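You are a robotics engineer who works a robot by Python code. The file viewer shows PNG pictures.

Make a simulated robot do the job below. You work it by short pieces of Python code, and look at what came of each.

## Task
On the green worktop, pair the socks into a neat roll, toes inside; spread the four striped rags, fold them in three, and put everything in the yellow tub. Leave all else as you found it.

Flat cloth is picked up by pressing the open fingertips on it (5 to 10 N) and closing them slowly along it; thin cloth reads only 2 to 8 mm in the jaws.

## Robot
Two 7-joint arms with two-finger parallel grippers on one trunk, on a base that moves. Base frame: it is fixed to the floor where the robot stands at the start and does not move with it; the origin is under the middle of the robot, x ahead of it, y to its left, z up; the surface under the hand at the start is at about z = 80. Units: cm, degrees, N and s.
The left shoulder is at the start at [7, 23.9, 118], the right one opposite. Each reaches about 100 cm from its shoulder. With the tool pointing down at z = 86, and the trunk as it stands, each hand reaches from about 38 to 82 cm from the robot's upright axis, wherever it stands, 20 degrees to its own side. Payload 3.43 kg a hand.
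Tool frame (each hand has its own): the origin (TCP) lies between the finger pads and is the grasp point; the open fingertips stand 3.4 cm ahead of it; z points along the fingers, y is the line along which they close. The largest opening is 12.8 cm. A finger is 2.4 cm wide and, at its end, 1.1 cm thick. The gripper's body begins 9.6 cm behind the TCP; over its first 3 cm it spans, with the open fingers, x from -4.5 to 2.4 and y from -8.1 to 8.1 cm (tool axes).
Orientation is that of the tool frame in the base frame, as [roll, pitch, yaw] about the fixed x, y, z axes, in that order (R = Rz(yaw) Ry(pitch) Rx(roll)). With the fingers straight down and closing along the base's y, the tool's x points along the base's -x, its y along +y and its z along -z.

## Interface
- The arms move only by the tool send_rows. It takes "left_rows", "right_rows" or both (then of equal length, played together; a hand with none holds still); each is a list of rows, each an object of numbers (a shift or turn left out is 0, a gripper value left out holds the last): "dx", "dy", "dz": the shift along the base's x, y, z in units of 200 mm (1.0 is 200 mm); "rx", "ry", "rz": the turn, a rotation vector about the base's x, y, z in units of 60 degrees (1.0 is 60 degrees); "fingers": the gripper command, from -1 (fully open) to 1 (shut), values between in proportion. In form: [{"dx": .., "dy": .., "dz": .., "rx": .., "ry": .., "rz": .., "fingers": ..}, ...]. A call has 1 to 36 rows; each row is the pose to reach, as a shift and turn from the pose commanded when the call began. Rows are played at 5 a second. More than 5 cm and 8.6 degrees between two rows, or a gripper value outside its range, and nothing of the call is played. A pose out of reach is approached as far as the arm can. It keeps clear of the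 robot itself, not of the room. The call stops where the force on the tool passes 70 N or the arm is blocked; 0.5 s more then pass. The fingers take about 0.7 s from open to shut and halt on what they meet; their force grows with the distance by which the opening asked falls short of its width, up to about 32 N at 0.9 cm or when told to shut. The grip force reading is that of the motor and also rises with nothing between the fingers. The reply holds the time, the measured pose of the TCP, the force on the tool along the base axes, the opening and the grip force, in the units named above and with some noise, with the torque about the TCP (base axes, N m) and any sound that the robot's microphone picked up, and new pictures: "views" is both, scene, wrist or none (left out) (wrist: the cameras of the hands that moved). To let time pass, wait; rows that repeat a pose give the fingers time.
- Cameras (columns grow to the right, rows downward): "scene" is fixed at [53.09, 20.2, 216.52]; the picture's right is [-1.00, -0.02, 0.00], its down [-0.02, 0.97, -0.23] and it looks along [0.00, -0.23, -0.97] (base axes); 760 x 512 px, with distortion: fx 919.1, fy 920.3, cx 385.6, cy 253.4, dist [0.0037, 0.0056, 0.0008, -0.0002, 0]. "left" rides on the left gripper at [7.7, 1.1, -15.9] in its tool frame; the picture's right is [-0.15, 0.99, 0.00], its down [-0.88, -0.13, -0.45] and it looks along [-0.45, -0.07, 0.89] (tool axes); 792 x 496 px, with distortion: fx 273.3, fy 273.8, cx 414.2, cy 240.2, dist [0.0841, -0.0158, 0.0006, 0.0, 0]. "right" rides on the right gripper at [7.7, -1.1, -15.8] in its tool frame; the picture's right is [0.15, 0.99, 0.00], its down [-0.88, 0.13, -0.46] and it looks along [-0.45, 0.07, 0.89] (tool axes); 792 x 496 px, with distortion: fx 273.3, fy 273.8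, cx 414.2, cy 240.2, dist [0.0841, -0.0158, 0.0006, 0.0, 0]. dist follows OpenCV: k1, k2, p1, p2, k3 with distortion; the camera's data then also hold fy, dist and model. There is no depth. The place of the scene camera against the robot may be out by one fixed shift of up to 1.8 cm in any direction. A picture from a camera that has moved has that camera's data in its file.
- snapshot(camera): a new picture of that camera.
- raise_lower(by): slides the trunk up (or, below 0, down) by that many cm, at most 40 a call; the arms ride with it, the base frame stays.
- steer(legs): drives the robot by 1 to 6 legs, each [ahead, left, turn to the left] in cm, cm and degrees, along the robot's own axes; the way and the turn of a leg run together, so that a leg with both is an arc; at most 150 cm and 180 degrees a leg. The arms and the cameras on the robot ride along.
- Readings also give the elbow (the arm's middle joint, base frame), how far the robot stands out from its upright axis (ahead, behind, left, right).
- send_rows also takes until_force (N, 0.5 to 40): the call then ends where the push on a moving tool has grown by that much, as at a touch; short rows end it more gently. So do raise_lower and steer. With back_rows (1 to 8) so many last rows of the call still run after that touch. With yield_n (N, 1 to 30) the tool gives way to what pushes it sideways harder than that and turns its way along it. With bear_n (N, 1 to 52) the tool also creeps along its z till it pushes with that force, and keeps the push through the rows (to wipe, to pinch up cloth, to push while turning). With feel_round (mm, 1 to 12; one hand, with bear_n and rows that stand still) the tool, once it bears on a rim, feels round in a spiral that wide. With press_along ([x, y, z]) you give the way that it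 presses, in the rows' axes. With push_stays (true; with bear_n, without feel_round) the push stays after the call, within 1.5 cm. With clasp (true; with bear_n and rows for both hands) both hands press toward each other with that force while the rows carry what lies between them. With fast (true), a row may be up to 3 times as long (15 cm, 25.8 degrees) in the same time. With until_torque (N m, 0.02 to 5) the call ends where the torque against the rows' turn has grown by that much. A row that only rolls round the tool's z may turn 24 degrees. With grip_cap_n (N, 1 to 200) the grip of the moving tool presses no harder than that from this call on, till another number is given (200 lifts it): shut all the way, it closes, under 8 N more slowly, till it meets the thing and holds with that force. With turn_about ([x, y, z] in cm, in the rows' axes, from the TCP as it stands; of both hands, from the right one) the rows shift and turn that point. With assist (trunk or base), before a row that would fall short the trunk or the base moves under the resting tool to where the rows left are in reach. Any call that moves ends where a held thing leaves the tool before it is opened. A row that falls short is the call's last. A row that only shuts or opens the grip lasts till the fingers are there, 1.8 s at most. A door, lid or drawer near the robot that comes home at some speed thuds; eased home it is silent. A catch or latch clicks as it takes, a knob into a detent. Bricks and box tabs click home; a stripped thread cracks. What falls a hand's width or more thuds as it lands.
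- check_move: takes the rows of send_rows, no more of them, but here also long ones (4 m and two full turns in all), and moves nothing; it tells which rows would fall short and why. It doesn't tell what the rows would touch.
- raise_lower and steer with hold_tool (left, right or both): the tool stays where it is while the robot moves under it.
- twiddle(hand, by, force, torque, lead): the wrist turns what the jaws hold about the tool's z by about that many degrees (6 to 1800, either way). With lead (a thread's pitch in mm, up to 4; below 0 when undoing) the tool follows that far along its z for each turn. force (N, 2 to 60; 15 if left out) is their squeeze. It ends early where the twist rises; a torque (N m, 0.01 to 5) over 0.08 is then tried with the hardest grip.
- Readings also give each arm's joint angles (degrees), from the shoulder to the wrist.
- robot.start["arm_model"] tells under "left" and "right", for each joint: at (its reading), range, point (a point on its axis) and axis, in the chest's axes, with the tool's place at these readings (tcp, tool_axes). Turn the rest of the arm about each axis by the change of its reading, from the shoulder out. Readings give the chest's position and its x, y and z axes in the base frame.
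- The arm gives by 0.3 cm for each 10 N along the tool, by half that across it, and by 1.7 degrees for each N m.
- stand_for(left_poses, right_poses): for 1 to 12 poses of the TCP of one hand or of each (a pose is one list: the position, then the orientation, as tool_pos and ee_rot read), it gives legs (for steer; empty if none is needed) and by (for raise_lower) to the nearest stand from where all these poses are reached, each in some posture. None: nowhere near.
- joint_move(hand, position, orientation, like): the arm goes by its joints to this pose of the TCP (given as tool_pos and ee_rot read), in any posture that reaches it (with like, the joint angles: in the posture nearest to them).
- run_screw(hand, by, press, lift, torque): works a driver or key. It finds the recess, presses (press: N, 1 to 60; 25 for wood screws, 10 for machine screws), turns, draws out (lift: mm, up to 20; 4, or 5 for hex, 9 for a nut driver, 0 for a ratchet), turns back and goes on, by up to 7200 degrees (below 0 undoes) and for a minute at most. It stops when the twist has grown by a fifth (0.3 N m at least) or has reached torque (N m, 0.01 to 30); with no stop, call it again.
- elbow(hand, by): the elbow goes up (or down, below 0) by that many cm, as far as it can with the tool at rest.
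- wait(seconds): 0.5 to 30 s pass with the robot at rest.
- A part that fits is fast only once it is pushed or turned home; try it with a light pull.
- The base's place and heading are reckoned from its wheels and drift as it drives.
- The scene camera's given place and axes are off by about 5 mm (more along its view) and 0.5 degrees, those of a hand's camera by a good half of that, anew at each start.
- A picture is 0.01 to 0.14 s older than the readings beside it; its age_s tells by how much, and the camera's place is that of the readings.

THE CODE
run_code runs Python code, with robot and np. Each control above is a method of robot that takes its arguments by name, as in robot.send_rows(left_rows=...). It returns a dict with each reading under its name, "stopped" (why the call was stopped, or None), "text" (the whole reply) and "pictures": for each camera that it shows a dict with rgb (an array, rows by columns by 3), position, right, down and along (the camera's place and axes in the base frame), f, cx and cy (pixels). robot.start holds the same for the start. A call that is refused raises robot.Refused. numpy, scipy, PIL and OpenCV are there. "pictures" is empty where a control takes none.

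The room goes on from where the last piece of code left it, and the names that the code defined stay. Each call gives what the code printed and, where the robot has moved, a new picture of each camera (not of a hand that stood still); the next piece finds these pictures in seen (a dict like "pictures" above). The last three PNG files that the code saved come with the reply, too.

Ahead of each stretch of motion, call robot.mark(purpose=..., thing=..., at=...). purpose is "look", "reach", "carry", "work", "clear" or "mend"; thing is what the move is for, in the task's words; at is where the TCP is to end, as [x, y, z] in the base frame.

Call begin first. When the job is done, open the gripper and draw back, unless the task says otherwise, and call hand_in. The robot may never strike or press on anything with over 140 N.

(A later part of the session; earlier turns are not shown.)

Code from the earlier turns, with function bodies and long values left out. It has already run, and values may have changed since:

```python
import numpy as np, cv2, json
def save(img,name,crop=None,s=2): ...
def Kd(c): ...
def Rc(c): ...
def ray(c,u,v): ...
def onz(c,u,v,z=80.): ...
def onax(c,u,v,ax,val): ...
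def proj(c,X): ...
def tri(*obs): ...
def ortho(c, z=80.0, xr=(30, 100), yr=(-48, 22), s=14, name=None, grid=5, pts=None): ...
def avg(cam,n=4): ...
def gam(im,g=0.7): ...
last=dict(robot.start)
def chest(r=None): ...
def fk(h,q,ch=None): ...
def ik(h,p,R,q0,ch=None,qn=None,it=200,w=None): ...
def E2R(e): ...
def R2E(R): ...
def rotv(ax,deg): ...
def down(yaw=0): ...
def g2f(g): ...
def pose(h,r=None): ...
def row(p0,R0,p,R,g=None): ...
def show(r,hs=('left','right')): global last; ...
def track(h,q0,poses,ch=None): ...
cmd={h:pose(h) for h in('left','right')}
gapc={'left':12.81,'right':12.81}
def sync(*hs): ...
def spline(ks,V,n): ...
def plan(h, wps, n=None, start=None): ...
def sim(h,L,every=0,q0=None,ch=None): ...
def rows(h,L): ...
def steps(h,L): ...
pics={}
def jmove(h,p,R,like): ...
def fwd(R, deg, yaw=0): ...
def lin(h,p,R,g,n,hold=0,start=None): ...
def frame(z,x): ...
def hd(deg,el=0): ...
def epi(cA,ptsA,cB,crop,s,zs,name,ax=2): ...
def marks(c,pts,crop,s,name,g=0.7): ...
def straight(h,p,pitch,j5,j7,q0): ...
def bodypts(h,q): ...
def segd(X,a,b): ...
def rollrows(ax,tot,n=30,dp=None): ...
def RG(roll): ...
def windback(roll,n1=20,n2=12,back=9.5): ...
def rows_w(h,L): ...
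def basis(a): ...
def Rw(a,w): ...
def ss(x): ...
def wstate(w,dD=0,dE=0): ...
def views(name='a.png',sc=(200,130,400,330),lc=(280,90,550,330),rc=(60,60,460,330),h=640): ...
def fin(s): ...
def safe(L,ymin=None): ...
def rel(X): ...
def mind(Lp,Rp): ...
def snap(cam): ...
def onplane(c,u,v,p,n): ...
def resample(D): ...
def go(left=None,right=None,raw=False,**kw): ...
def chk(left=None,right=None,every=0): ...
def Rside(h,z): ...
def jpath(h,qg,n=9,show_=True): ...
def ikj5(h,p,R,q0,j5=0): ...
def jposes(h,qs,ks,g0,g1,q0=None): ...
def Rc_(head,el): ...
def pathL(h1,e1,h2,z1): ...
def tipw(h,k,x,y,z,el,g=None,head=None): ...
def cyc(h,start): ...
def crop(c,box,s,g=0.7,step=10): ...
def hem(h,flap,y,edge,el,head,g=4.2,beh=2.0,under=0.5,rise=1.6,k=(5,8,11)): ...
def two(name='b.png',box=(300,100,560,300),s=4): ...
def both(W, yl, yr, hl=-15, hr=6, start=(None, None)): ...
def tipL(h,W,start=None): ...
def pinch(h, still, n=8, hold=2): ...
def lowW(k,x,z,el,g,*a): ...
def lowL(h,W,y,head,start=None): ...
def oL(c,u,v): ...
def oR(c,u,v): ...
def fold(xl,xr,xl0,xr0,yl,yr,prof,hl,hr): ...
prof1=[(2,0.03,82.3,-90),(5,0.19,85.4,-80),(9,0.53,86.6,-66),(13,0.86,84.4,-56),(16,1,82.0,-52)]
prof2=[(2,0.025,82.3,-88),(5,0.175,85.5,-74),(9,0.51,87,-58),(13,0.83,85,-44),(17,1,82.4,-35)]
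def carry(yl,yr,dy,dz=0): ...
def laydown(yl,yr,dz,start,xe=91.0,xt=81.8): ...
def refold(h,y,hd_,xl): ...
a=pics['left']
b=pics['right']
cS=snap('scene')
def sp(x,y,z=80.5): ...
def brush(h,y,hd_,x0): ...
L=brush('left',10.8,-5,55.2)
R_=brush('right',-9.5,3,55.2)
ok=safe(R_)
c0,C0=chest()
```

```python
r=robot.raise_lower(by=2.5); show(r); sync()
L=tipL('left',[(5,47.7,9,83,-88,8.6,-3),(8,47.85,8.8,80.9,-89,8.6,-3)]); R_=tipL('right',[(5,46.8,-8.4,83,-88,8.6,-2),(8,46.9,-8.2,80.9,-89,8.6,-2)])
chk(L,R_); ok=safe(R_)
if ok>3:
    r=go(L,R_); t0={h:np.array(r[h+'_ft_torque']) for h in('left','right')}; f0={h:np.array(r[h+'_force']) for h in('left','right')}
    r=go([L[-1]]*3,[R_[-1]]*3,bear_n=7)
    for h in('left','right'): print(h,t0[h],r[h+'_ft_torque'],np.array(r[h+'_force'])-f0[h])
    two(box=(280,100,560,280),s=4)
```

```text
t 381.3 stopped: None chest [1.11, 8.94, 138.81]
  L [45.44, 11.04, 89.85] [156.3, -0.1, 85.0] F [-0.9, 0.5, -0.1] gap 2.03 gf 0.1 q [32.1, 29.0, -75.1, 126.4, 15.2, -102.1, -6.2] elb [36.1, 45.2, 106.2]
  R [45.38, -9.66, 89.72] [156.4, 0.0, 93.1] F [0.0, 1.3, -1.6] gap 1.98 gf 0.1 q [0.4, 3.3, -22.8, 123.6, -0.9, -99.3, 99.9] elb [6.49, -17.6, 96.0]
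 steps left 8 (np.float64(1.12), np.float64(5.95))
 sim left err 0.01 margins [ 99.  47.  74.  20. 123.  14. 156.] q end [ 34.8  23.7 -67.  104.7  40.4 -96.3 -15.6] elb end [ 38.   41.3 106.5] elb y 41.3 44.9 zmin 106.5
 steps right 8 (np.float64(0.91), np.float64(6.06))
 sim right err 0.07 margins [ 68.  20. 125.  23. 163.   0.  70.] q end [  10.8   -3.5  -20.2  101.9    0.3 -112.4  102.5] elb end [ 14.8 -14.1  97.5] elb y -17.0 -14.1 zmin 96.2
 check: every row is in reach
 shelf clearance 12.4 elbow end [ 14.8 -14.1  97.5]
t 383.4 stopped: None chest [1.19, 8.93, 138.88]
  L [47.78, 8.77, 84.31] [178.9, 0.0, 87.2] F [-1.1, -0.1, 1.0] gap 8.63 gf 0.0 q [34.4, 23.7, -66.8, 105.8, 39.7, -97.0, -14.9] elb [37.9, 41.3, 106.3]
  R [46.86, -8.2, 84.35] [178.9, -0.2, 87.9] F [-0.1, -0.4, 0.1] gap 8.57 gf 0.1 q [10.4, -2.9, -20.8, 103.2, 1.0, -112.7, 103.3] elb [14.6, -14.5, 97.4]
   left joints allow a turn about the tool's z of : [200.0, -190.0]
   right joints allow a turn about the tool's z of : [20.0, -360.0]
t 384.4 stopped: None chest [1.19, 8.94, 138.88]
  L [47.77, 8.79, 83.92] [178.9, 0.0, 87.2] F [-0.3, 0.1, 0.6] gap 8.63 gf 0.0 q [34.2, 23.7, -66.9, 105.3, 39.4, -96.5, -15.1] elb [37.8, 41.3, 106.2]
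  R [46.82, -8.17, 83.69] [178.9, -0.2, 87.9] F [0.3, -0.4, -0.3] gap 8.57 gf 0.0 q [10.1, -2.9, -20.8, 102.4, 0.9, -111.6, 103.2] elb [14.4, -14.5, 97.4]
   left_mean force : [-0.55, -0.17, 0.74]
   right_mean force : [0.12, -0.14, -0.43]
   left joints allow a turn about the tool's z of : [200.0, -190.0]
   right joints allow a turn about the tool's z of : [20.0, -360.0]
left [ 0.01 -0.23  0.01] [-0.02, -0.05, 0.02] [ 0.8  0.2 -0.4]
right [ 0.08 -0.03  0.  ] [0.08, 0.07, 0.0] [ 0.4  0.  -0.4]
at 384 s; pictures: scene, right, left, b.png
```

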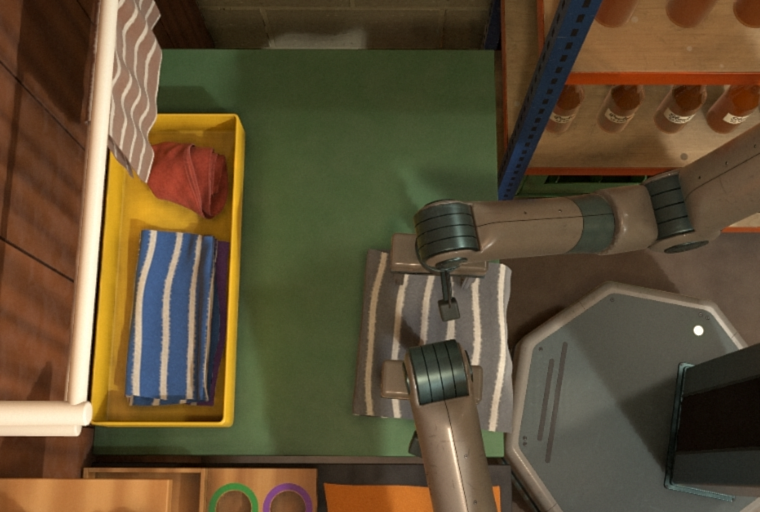

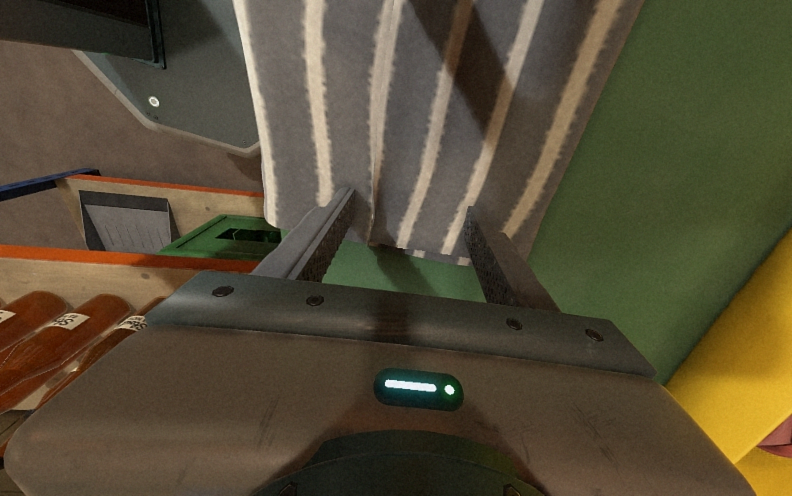

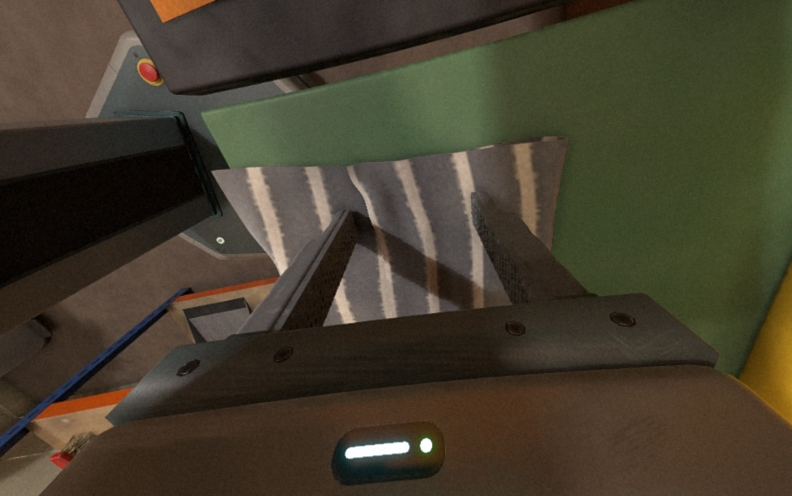

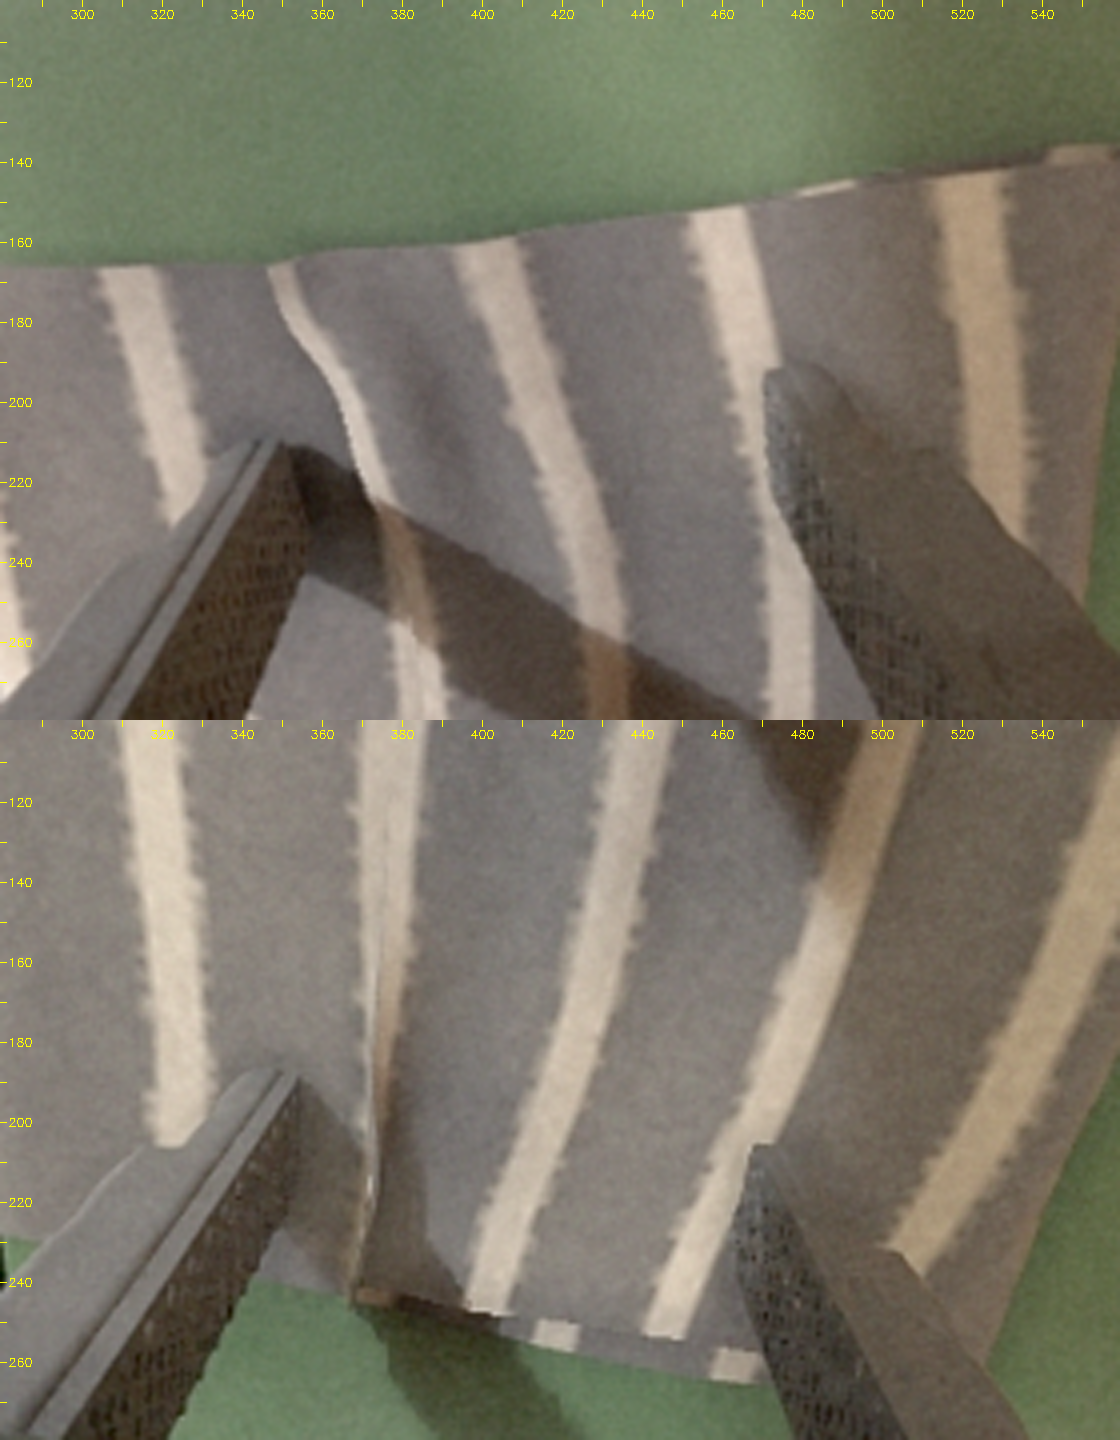

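```python
import inspect
print(prof1, prof2)
print(cmd, gapc)
print(pose('left'),pose('right'))
```

```text
[(2, 0.03, 82.3, -90), (5, 0.19, 85.4, -80), (9, 0.53, 86.6, -66), (13, 0.86, 84.4, -56), (16, 1, 82.0, -52)] [(2, 0.025, 82.3, -88), (5, 0.175, 85.5, -74), (9, 0.51, 87, -58), (13, 0.83, 85, -44), (17, 1, 82.4, -35)]
{'left': (array([47.77,  8.79, 83.92]), array([[ 0.04884977,  0.99862207,  0.01917452],
       [ 0.99880614, -0.04884077, -0.00093779],
       [ 0.        ,  0.01919744, -0.99981571]])), 'right': (array([46.82, -8.17, 83.69]), array([[ 0.03664349,  0.99914177,  0.01931244],
       [ 0.99932231, -0.03670392,  0.0027842 ],
       [ 0.00349065,  0.01919733, -0.99980962]]))} {'left': np.float64(8.6), 'right': np.float64(8.6)}
(array([47.77,  8.79, 83.92]), array([[ 0.04884977,  0.99862207,  0.01917452],
       [ 0.99880614, -0.04884077, -0.00093779],
       [ 0.        ,  0.01919744, -0.99981571]])) (array([46.82, -8.17, 83.69]), array([[ 0.03664349,  0.99914177,  0.01931244],
       [ 0.99932231, -0.03670392,  0.0027842 ],
       [ 0.00349065,  0.01919733, -0.99980962]]))
at 384 s; pictures: none, as the robot has not moved
```

```python
c=snap('scene'); pics['scene']=c
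ortho(c,80.3,(25,100),(-45,22),12,'a.png')
two('b.png',(200,60,660,360),2)
```

```text
at 384 s; pictures: a.png, b.png
```

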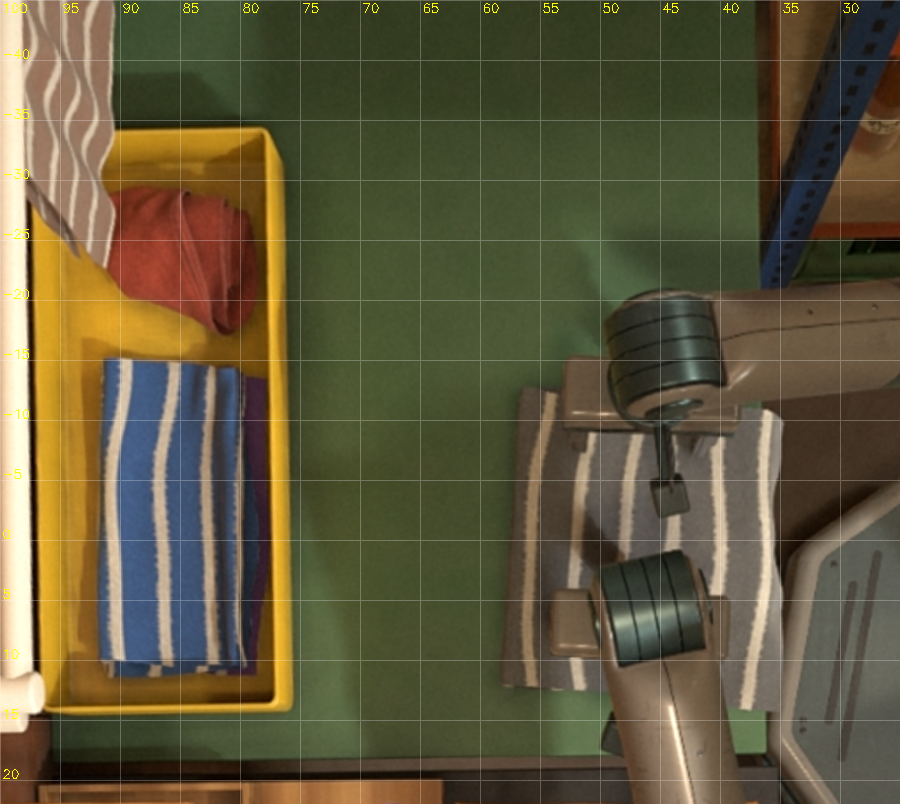

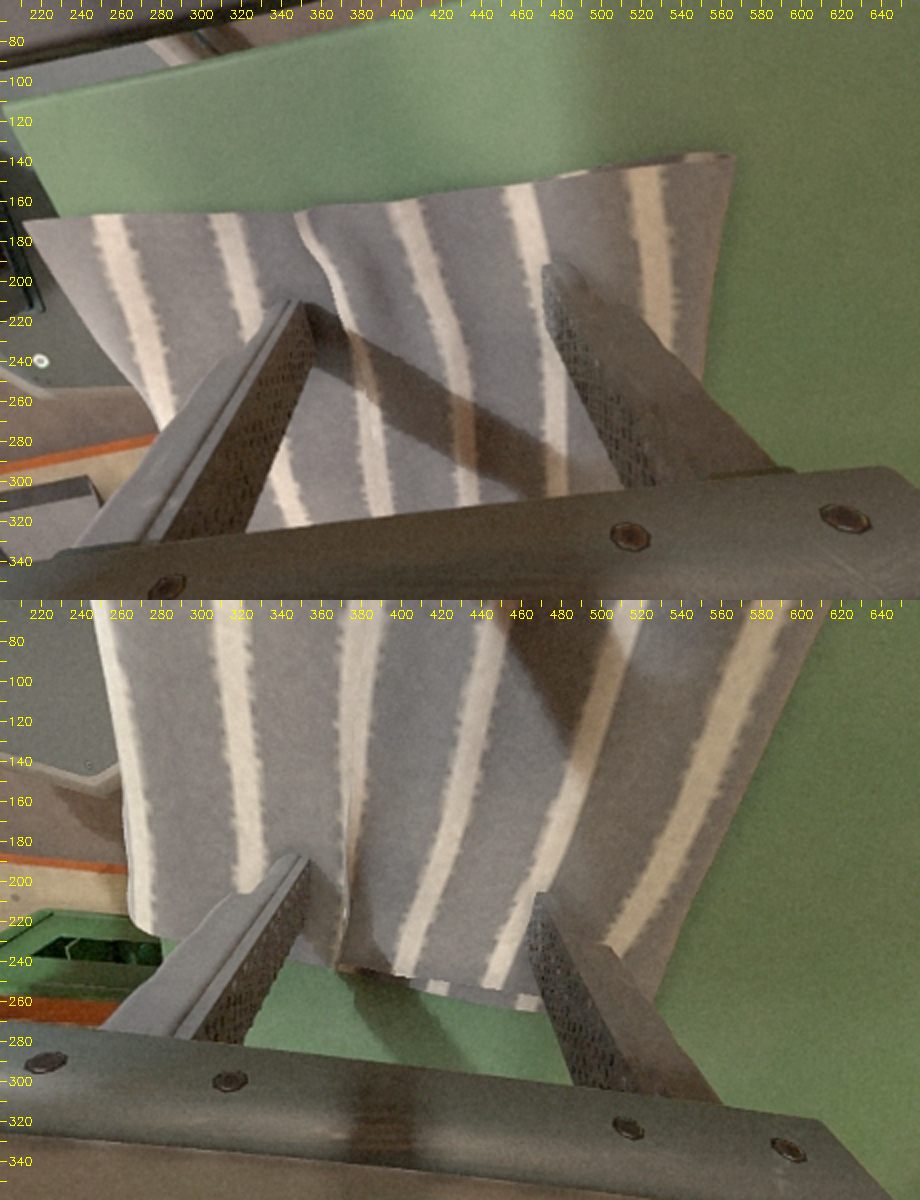

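```python
def opn(h,d,n=8,pre=3,hold=1):
    p,R=cmd[h]; g=gapc[h]; u=R[:,1].copy(); u[2]=0; u/=np.linalg.norm(u)
    if u[0]<0: u=-u
    return [(p,R,g)]*pre+lin(h,p+u*d/2,None,g+d,n,hold)
L=opn('left',3.0); R_=opn('right',2.0)
chk(L,R_); safe(R_)
robot.mark(purpose='mend',thing='grey striped rag',at=[float(v) for v in L[-1][0]])
r=go(L,R_,bear_n=7)
c=snap('scene'); ortho(c,80.3,(25,70),(-22,22),18,'a.png')
two('b.png',(200,60,660,360),2)
```

```text
steps left 12 (np.float64(0.19), np.float64(0.0))
 sim left err 0 margins [100.  46.  80.  40. 124.  19. 155.] q end [ 35.3  23.2 -66.3 102.2  40.4 -95.3 -17.3] elb end [ 38.4  40.9 106.6] elb y 40.9 41.2 zmin 106.3
 steps right 12 (np.float64(0.13), np.float64(0.0))
 sim right err 0 margins [ 76.  20. 126.  43. 163.   4.  69.] q end [  11.8   -3.2  -20.5   99.6    1.3 -110.8  103.1] elb end [ 15.5 -14.4  97.8] elb y -14.4 -14.4 zmin 97.5
 check: every row is in reach
 shelf clearance 13.2 elbow end [ 15.5 -14.4  97.8]
t 387.6 stopped: None chest [1.1, 8.96, 138.88]
  L [49.26, 8.68, 83.57] [179.6, 0.1, 86.9] F [-2.1, 0.4, 5.3] gap 11.61 gf 0.1 q [35.2, 23.2, -66.4, 102.2, 40.8, -95.2, -17.4] elb [38.4, 40.9, 106.5]
  R [47.85, -8.28, 83.62] [179.4, -0.1, 87.7] F [-0.7, 1.1, 3.5] gap 10.39 gf 0.7 q [11.6, -3.3, -20.3, 100.1, 1.0, -111.4, 103.0] elb [15.5, -14.3, 97.7]
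   left joints allow a turn about the tool's z of : [190.0, -190.0]
   right joints allow a turn about the tool's z of : [20.0, -360.0]
at 388 s; pictures: scene, right, left, a.png, b.png
```

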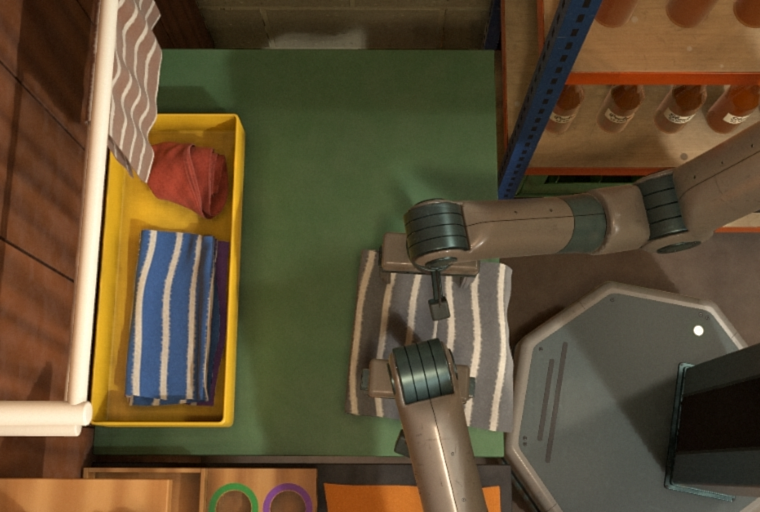

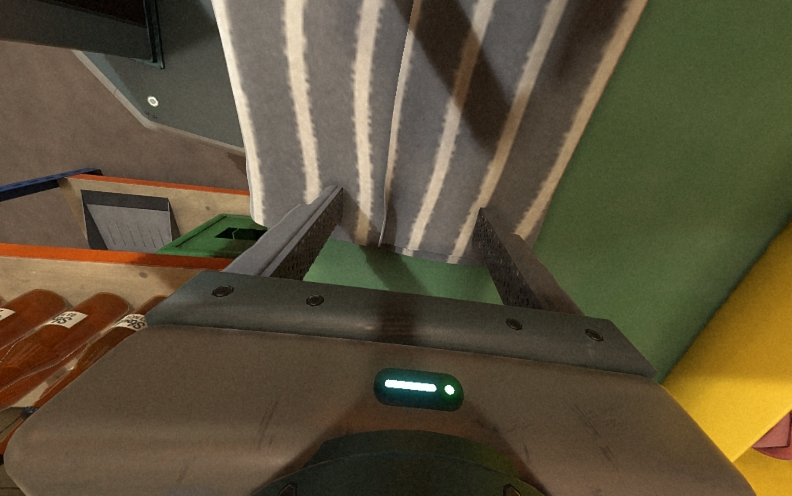

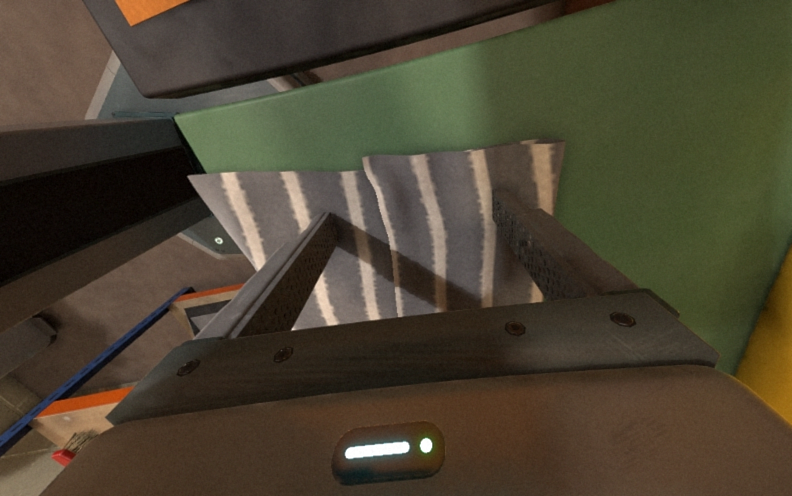

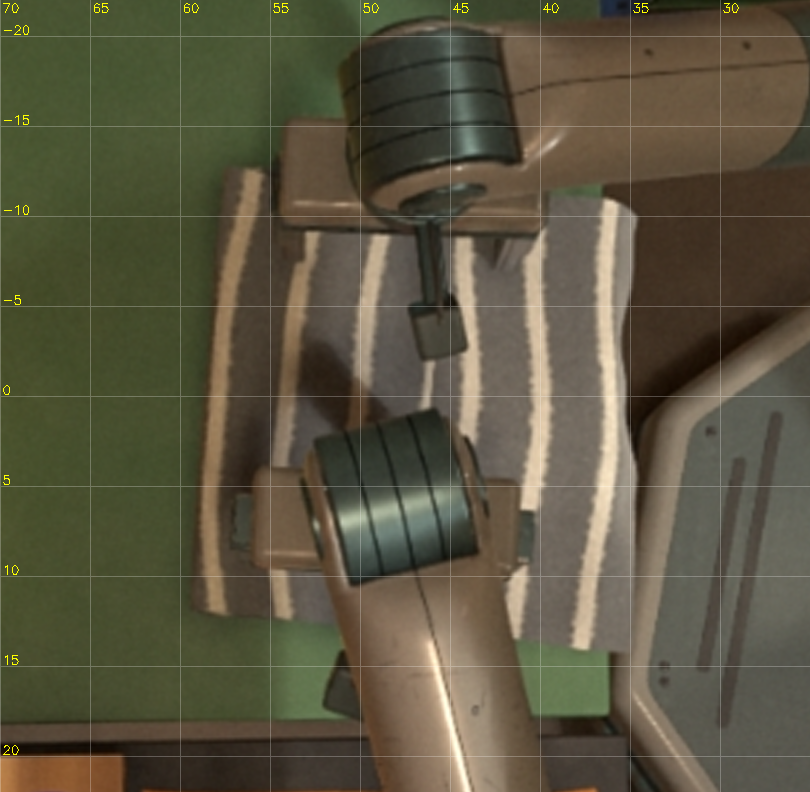

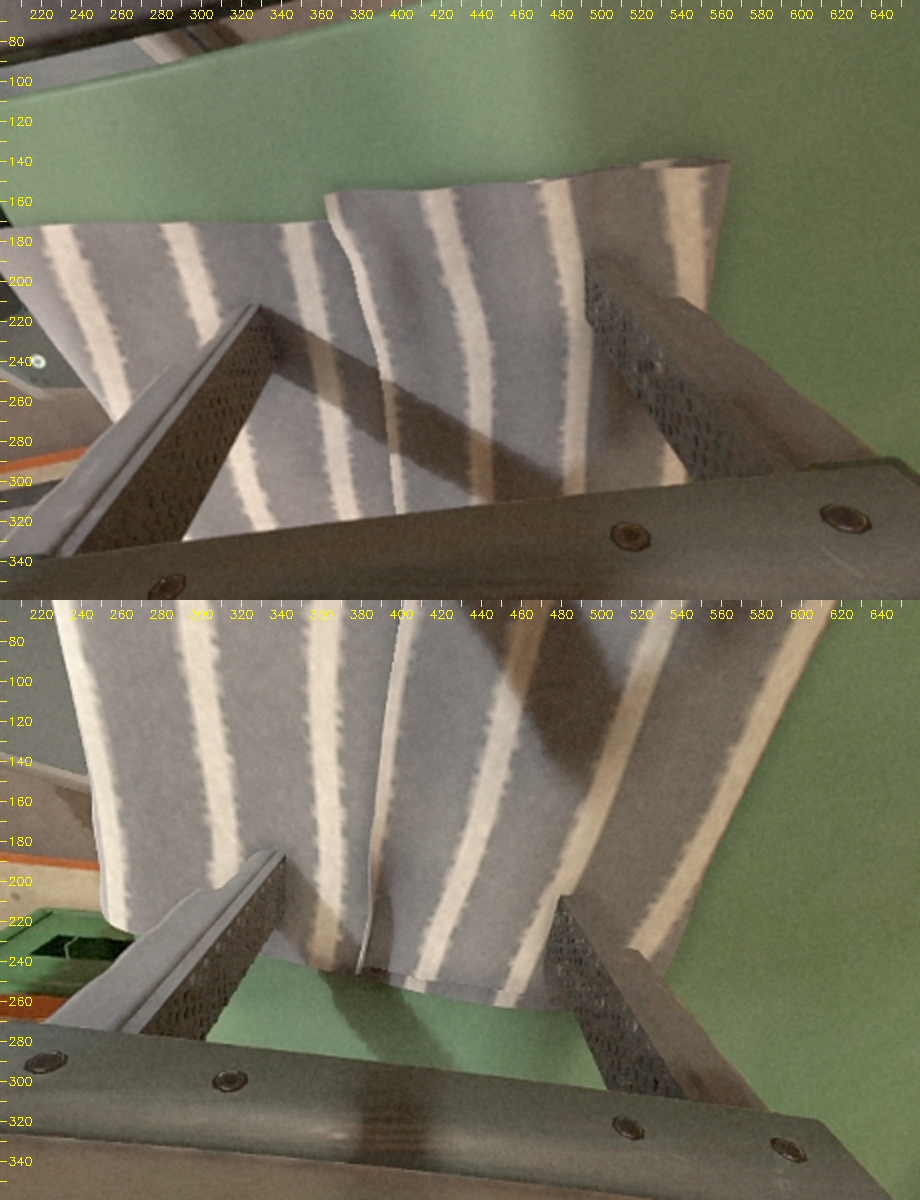

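```python
l=pics['left']; r_=pics['right']
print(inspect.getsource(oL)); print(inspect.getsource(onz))
for nm,(u,v) in dict(crease=(563,139),crease2=(553,210),hem=(363,156),hem2=(385,220),hem3=(398,310),nearcorner=(189,175),s1=(230,173),s2=(288,172),s3=(348,171)).items():
    print('L',nm,np.round(oL(l,u,v),2))
for nm,(u,v) in dict(crease=(531,264),crease2=(545,225),crease3=(612,62),hem=(378,247),hem2=(400,62),s3=(362,245),s2=(312,200)).items():
    print('R',nm,np.round(oR(r_,u,v),2))
ortho(l,80.3,(30,66),(0,20),25,'a.png'); ortho(r_,80.3,(30,66),(-18,4),25,'b.png')
```

```text
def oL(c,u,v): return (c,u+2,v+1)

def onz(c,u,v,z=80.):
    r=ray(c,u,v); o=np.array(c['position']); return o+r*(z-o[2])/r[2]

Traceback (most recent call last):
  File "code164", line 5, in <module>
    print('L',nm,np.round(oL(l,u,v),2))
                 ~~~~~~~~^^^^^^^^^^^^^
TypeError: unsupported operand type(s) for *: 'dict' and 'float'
at 388 s; pictures: none, as the robot has not moved
```

```python
for nm,(u,v) in dict(crease=(563,139),crease2=(553,210),hem=(363,156),hem2=(385,220),hem3=(398,310),nearcorner=(189,175),s1=(230,173),s2=(288,172),s3=(348,171)).items():
    print('L',nm,np.round(onz(*oL(l,u,v),80.35),2))
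for nm,(u,v) in dict(crease=(531,264),crease2=(545,225),crease3=(612,62),hem=(378,247),hem2=(400,62),s3=(362,245),s2=(312,200)).items():
    print('R',nm,np.round(onz(*oR(r_,u,v),80.35),2))
ortho(l,80.3,(30,66),(0,20),25,'a.png'); ortho(r_,80.3,(30,66),(-18,4),25,'b.png')
```

```text
L crease [59.96 11.92 80.35]
L crease2 [59.54  7.02 80.35]
L hem [46.93 13.62 80.35]
L hem2 [47.23  8.79 80.35]
L hem3 [46.23  0.   80.35]
L nearcorner [35.22 14.55 80.35]
L s1 [37.85 14.2  80.35]
L s2 [41.62 13.57 80.35]
L s3 [45.63 12.86 80.35]
R crease [ 58.22 -11.73  80.35]
R crease2 [58.18 -8.23 80.35]
R crease3 [58.36  1.98 80.35]
R hem [ 45.7  -11.42  80.35]
R hem2 [46.34  0.93 80.35]
R s3 [ 44.44 -11.37  80.35]
R s2 [40.77 -8.01 80.35]
at 388 s; pictures: a.png, b.png
```

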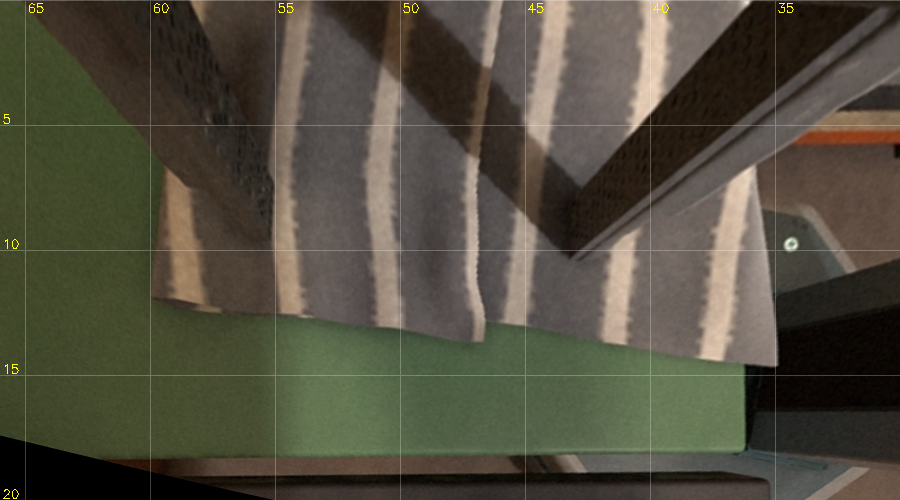

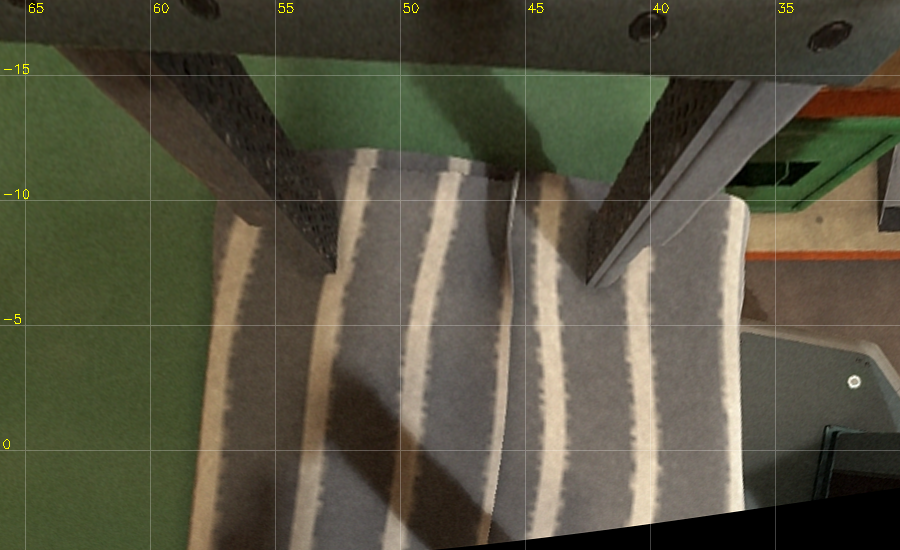

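```python
def swing(h,c,a,n=6,hold=1):
    p,R=cmd[h]; g=gapc[h]; out=[]
    for s in np.arange(1,n+1)/n:
        Q=rotv([0,0,1],a*s); out.append((c+Q@(p-c),Q@R,g))
    return out+[out[-1]]*hold
c0=np.array([47.85,-8.3,83.6])
L=swing('left',c0,3.8); R_=swing('right',c0,3.8)
print(gapc, L[-1][0]); chk(L,R_); safe(R_)
robot.mark(purpose='work',thing='grey striped rag',at=[float(v) for v in L[-1][0]])
r=go(L,R_,bear_n=7)
c=snap('scene'); ortho(c,80.3,(25,70),(-22,22),18,'a.png')
two('c.png',(170,60,630,360),2)
```

```text
{'left': np.float64(11.6), 'right': np.float64(10.6)} [48.13156924  8.73611513 83.57      ]
 steps left 7 (np.float64(0.19), np.float64(0.63))
 sim left err 0 margins [100.  46.  81.  41. 123.  19. 155.] q end [ 33.9  23.  -65.7 102.8  40.  -95.9 -13.7] elb end [ 37.6  40.9 106.1] elb y 40.8 40.9 zmin 106.1
 steps right 7 (np.float64(0.0), np.float64(0.63))
 sim right err 0 margins [ 78.  20. 126.  45. 162.   4.  69.] q end [  12.4   -2.5  -21.2   99.     2.3 -111.   100.4] elb end [ 15.8 -14.9  97.9] elb y -14.9 -14.4 zmin 97.9
 check: every row is in reach
 shelf clearance 13.2 elbow end [ 15.8 -14.9  97.9]
t 389.4 stopped: None chest [1.09, 8.98, 138.88]
  L [48.3, 8.73, 83.58] [179.5, 0.2, 90.6] F [2.0, 0.2, 7.3] gap 11.57 gf 0.1 q [33.9, 23.1, -65.8, 103.6, 39.7, -96.2, -13.4] elb [37.7, 41.0, 106.0]
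  R [47.9, -8.19, 83.6] [179.5, 0.0, 91.5] F [-0.9, 0.6, 6.5] gap 10.37 gf 0.4 q [12.0, -2.7, -21.2, 99.9, 1.9, -111.4, 100.4] elb [15.7, -14.8, 97.7]
   left joints allow a turn about the tool's z of : [200.0, -180.0]
   right joints allow a turn about the tool's z of : [20.0, -350.0]
at 390 s; pictures: scene, right, left, a.png, c.png
```

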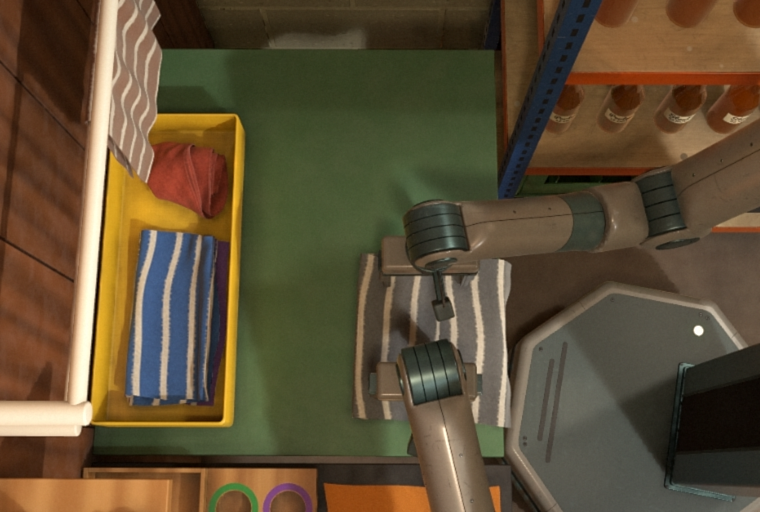

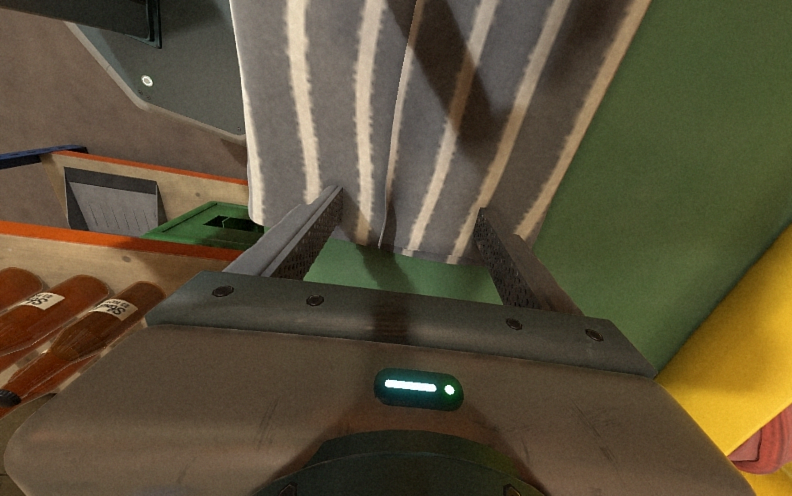

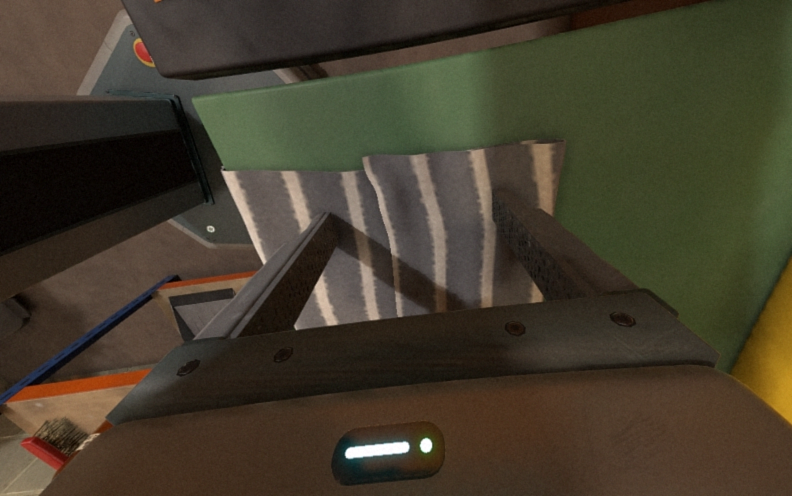

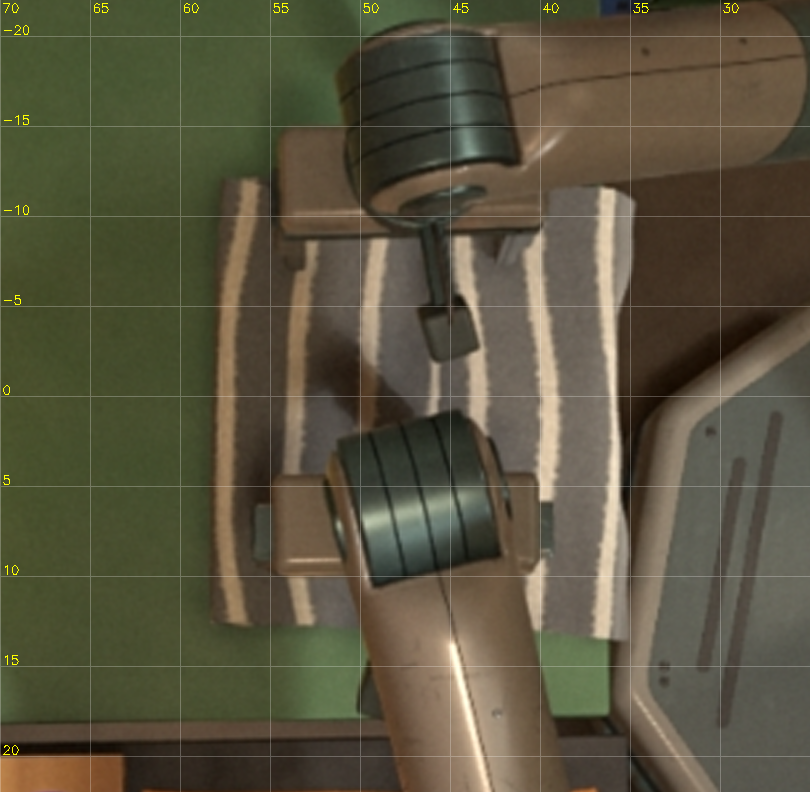

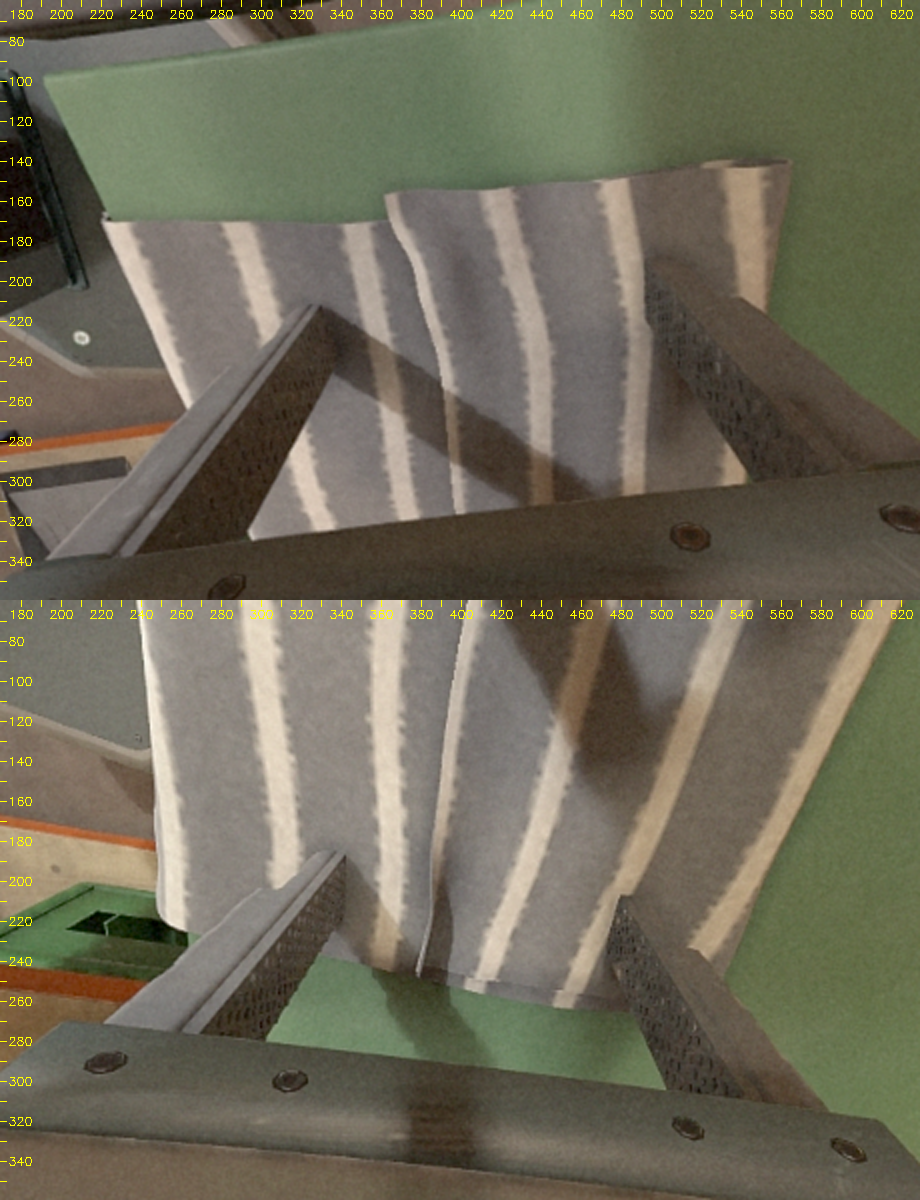

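```python
l=pics['left']; r_=pics['right']
for nm,(u,v) in dict(crease=(565,140),crease2=(560,165),crease3=(553,210),hem=(363,156),s1=(230,173)).items():
    print('L',nm,np.round(onz(*oL(l,u,v),80.35),2))
for nm,(u,v) in dict(crease=(531,262),crease2=(545,225),crease3=(612,62),hem=(378,247),side=(470,261),s1=(256,215)).items():
    print('R',nm,np.round(onz(*oR(r_,u,v),80.35),2))
print(np.round(onz(*oL(l,495,200),80.4),2), np.round(onz(*oR(r_,476,230),80.4),2))
```

```text
L crease [58.92 12.55 80.35]
L crease2 [58.8  10.96 80.35]
L crease3 [58.69  7.71 80.35]
L hem [45.66 13.49 80.35]
L s1 [36.58 13.49 80.35]
R crease [ 58.35 -10.71  80.35]
R crease2 [58.14 -7.41 80.35]
R crease3 [57.62  2.76 80.35]
R hem [ 45.94 -11.44  80.35]
R side [ 53.5  -11.47  80.35]
R s1 [ 36.88 -10.25  80.35]
[54.51  9.12 80.4 ] [53.18 -8.65 80.4 ]
at 390 s; pictures: none, as the robot has not moved
```

```python
def tip(h):
    p,R=cmd[h]; return p+3.4*R[:,2]
tl,tr=tip('left'),tip('right')
L=tipL('left',[(2,tl[0],tl[1],82.0,-90,11.6,0.6),(6,54.5,10.2,83.4,-92,5.5,-1),(9,57.1,10.8,82.4,-93,3.8,-1),(12,57.2,10.8,80.9,-93,3.8,-1)])
R_=tipL('right',[(2,tr[0],tr[1],82.0,-90,10.6,1.5),(6,54.0,-9.6,83.4,-92,5.3,2),(9,56.6,-10.1,82.4,-93,3.8,2),(12,56.7,-10.1,80.9,-93,3.8,2)])
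chk(L,R_); s=safe(R_)
```

```text
steps left 12 (np.float64(2.16), np.float64(0.79))
 sim left err 0.01 margins [100.  45.  82.  40. 115.  16. 145.] q end [ 41.   22.4 -62.2  87.8  48.4 -92.9 -27.4] elb end [ 41.5  39.9 109.3] elb y 39.9 40.9 zmin 106.3
 steps right 12 (np.float64(2.13), np.float64(0.59))
 sim right err 0.05 margins [ 79.  18. 126.  44. 159.   0.  72.] q end [  26.    -4.5  -18.3   79.2    4.7 -108.4   97.5] elb end [ 25.2 -15.3 102.1] elb y -15.3 -14.6 zmin 98.0
 check: every row is in reach
 shelf clearance 13.2 elbow end [ 25.2 -15.3 102.1]
at 390 s; pictures: scene
```

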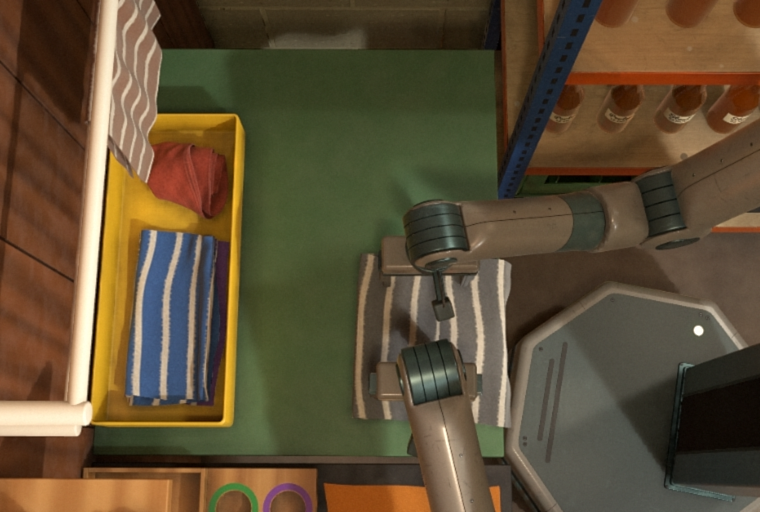

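```python
L=tipL('left',[(2,tl[0],tl[1],81.8,-89.5,11.6,0.6),(6,54.5,10.2,82.7,-91,5.5,-1),(9,57.1,10.8,82.1,-93,3.8,-1),(12,57.2,10.8,80.9,-93,3.8,-1)])
R_=tipL('right',[(2,tr[0],tr[1],81.8,-88.5,10.6,1.5),(6,54.0,-9.6,82.7,-90.5,5.3,2),(9,56.6,-10.1,82.1,-92.6,3.8,2),(12,56.7,-10.1,80.9,-93,3.8,2)])
chk(L,R_); s=safe(R_)
if s>3:
    robot.mark(purpose='reach',thing='grey striped rag',at=[float(v) for v in L[-1][0]])
    r=go(L,R_)
    two('b.png',(300,100,560,300),3)
```

```text
steps left 12 (np.float64(2.15), np.float64(0.85))
 sim left err 0.01 margins [100.  45.  82.  39. 115.  17. 145.] q end [ 41.   22.4 -62.2  87.8  48.4 -92.9 -27.4] elb end [ 41.5  39.9 109.3] elb y 39.9 41.0 zmin 106.3
 steps right 12 (np.float64(2.12), np.float64(0.83))
 sim right err 0.01 margins [ 78.  18. 126.  42. 159.   2.  72.] q end [  26.    -4.5  -18.3   79.2    4.7 -108.4   97.6] elb end [ 25.2 -15.3 102.1] elb y -15.3 -14.8 zmin 97.9
 check: every row is in reach
 shelf clearance 13.2 elbow end [ 25.2 -15.3 102.1]
t 392.5 stopped: None chest [1.31, 8.92, 138.84]
  L [57.26, 10.85, 84.02] [-177.5, -0.2, 89.3] F [0.0, -0.2, 0.8] gap 3.76 gf 0.0 q [40.4, 22.9, -62.4, 89.8, 47.4, -93.2, -25.9] elb [41.4, 40.3, 109.0]
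  R [56.79, -10.15, 83.99] [-177.7, -0.2, 91.9] F [-0.2, 0.1, 0.0] gap 3.74 gf 0.1 q [24.7, -4.2, -18.3, 81.7, 4.6, -108.4, 97.6] elb [24.5, -15.4, 101.4]
   left joints allow a turn about the tool's z of : [160.0, -220.0]
   right joints allow a turn about the tool's z of : [30.0, -310.0]
at 392 s; pictures: scene, right, left, b.png
```

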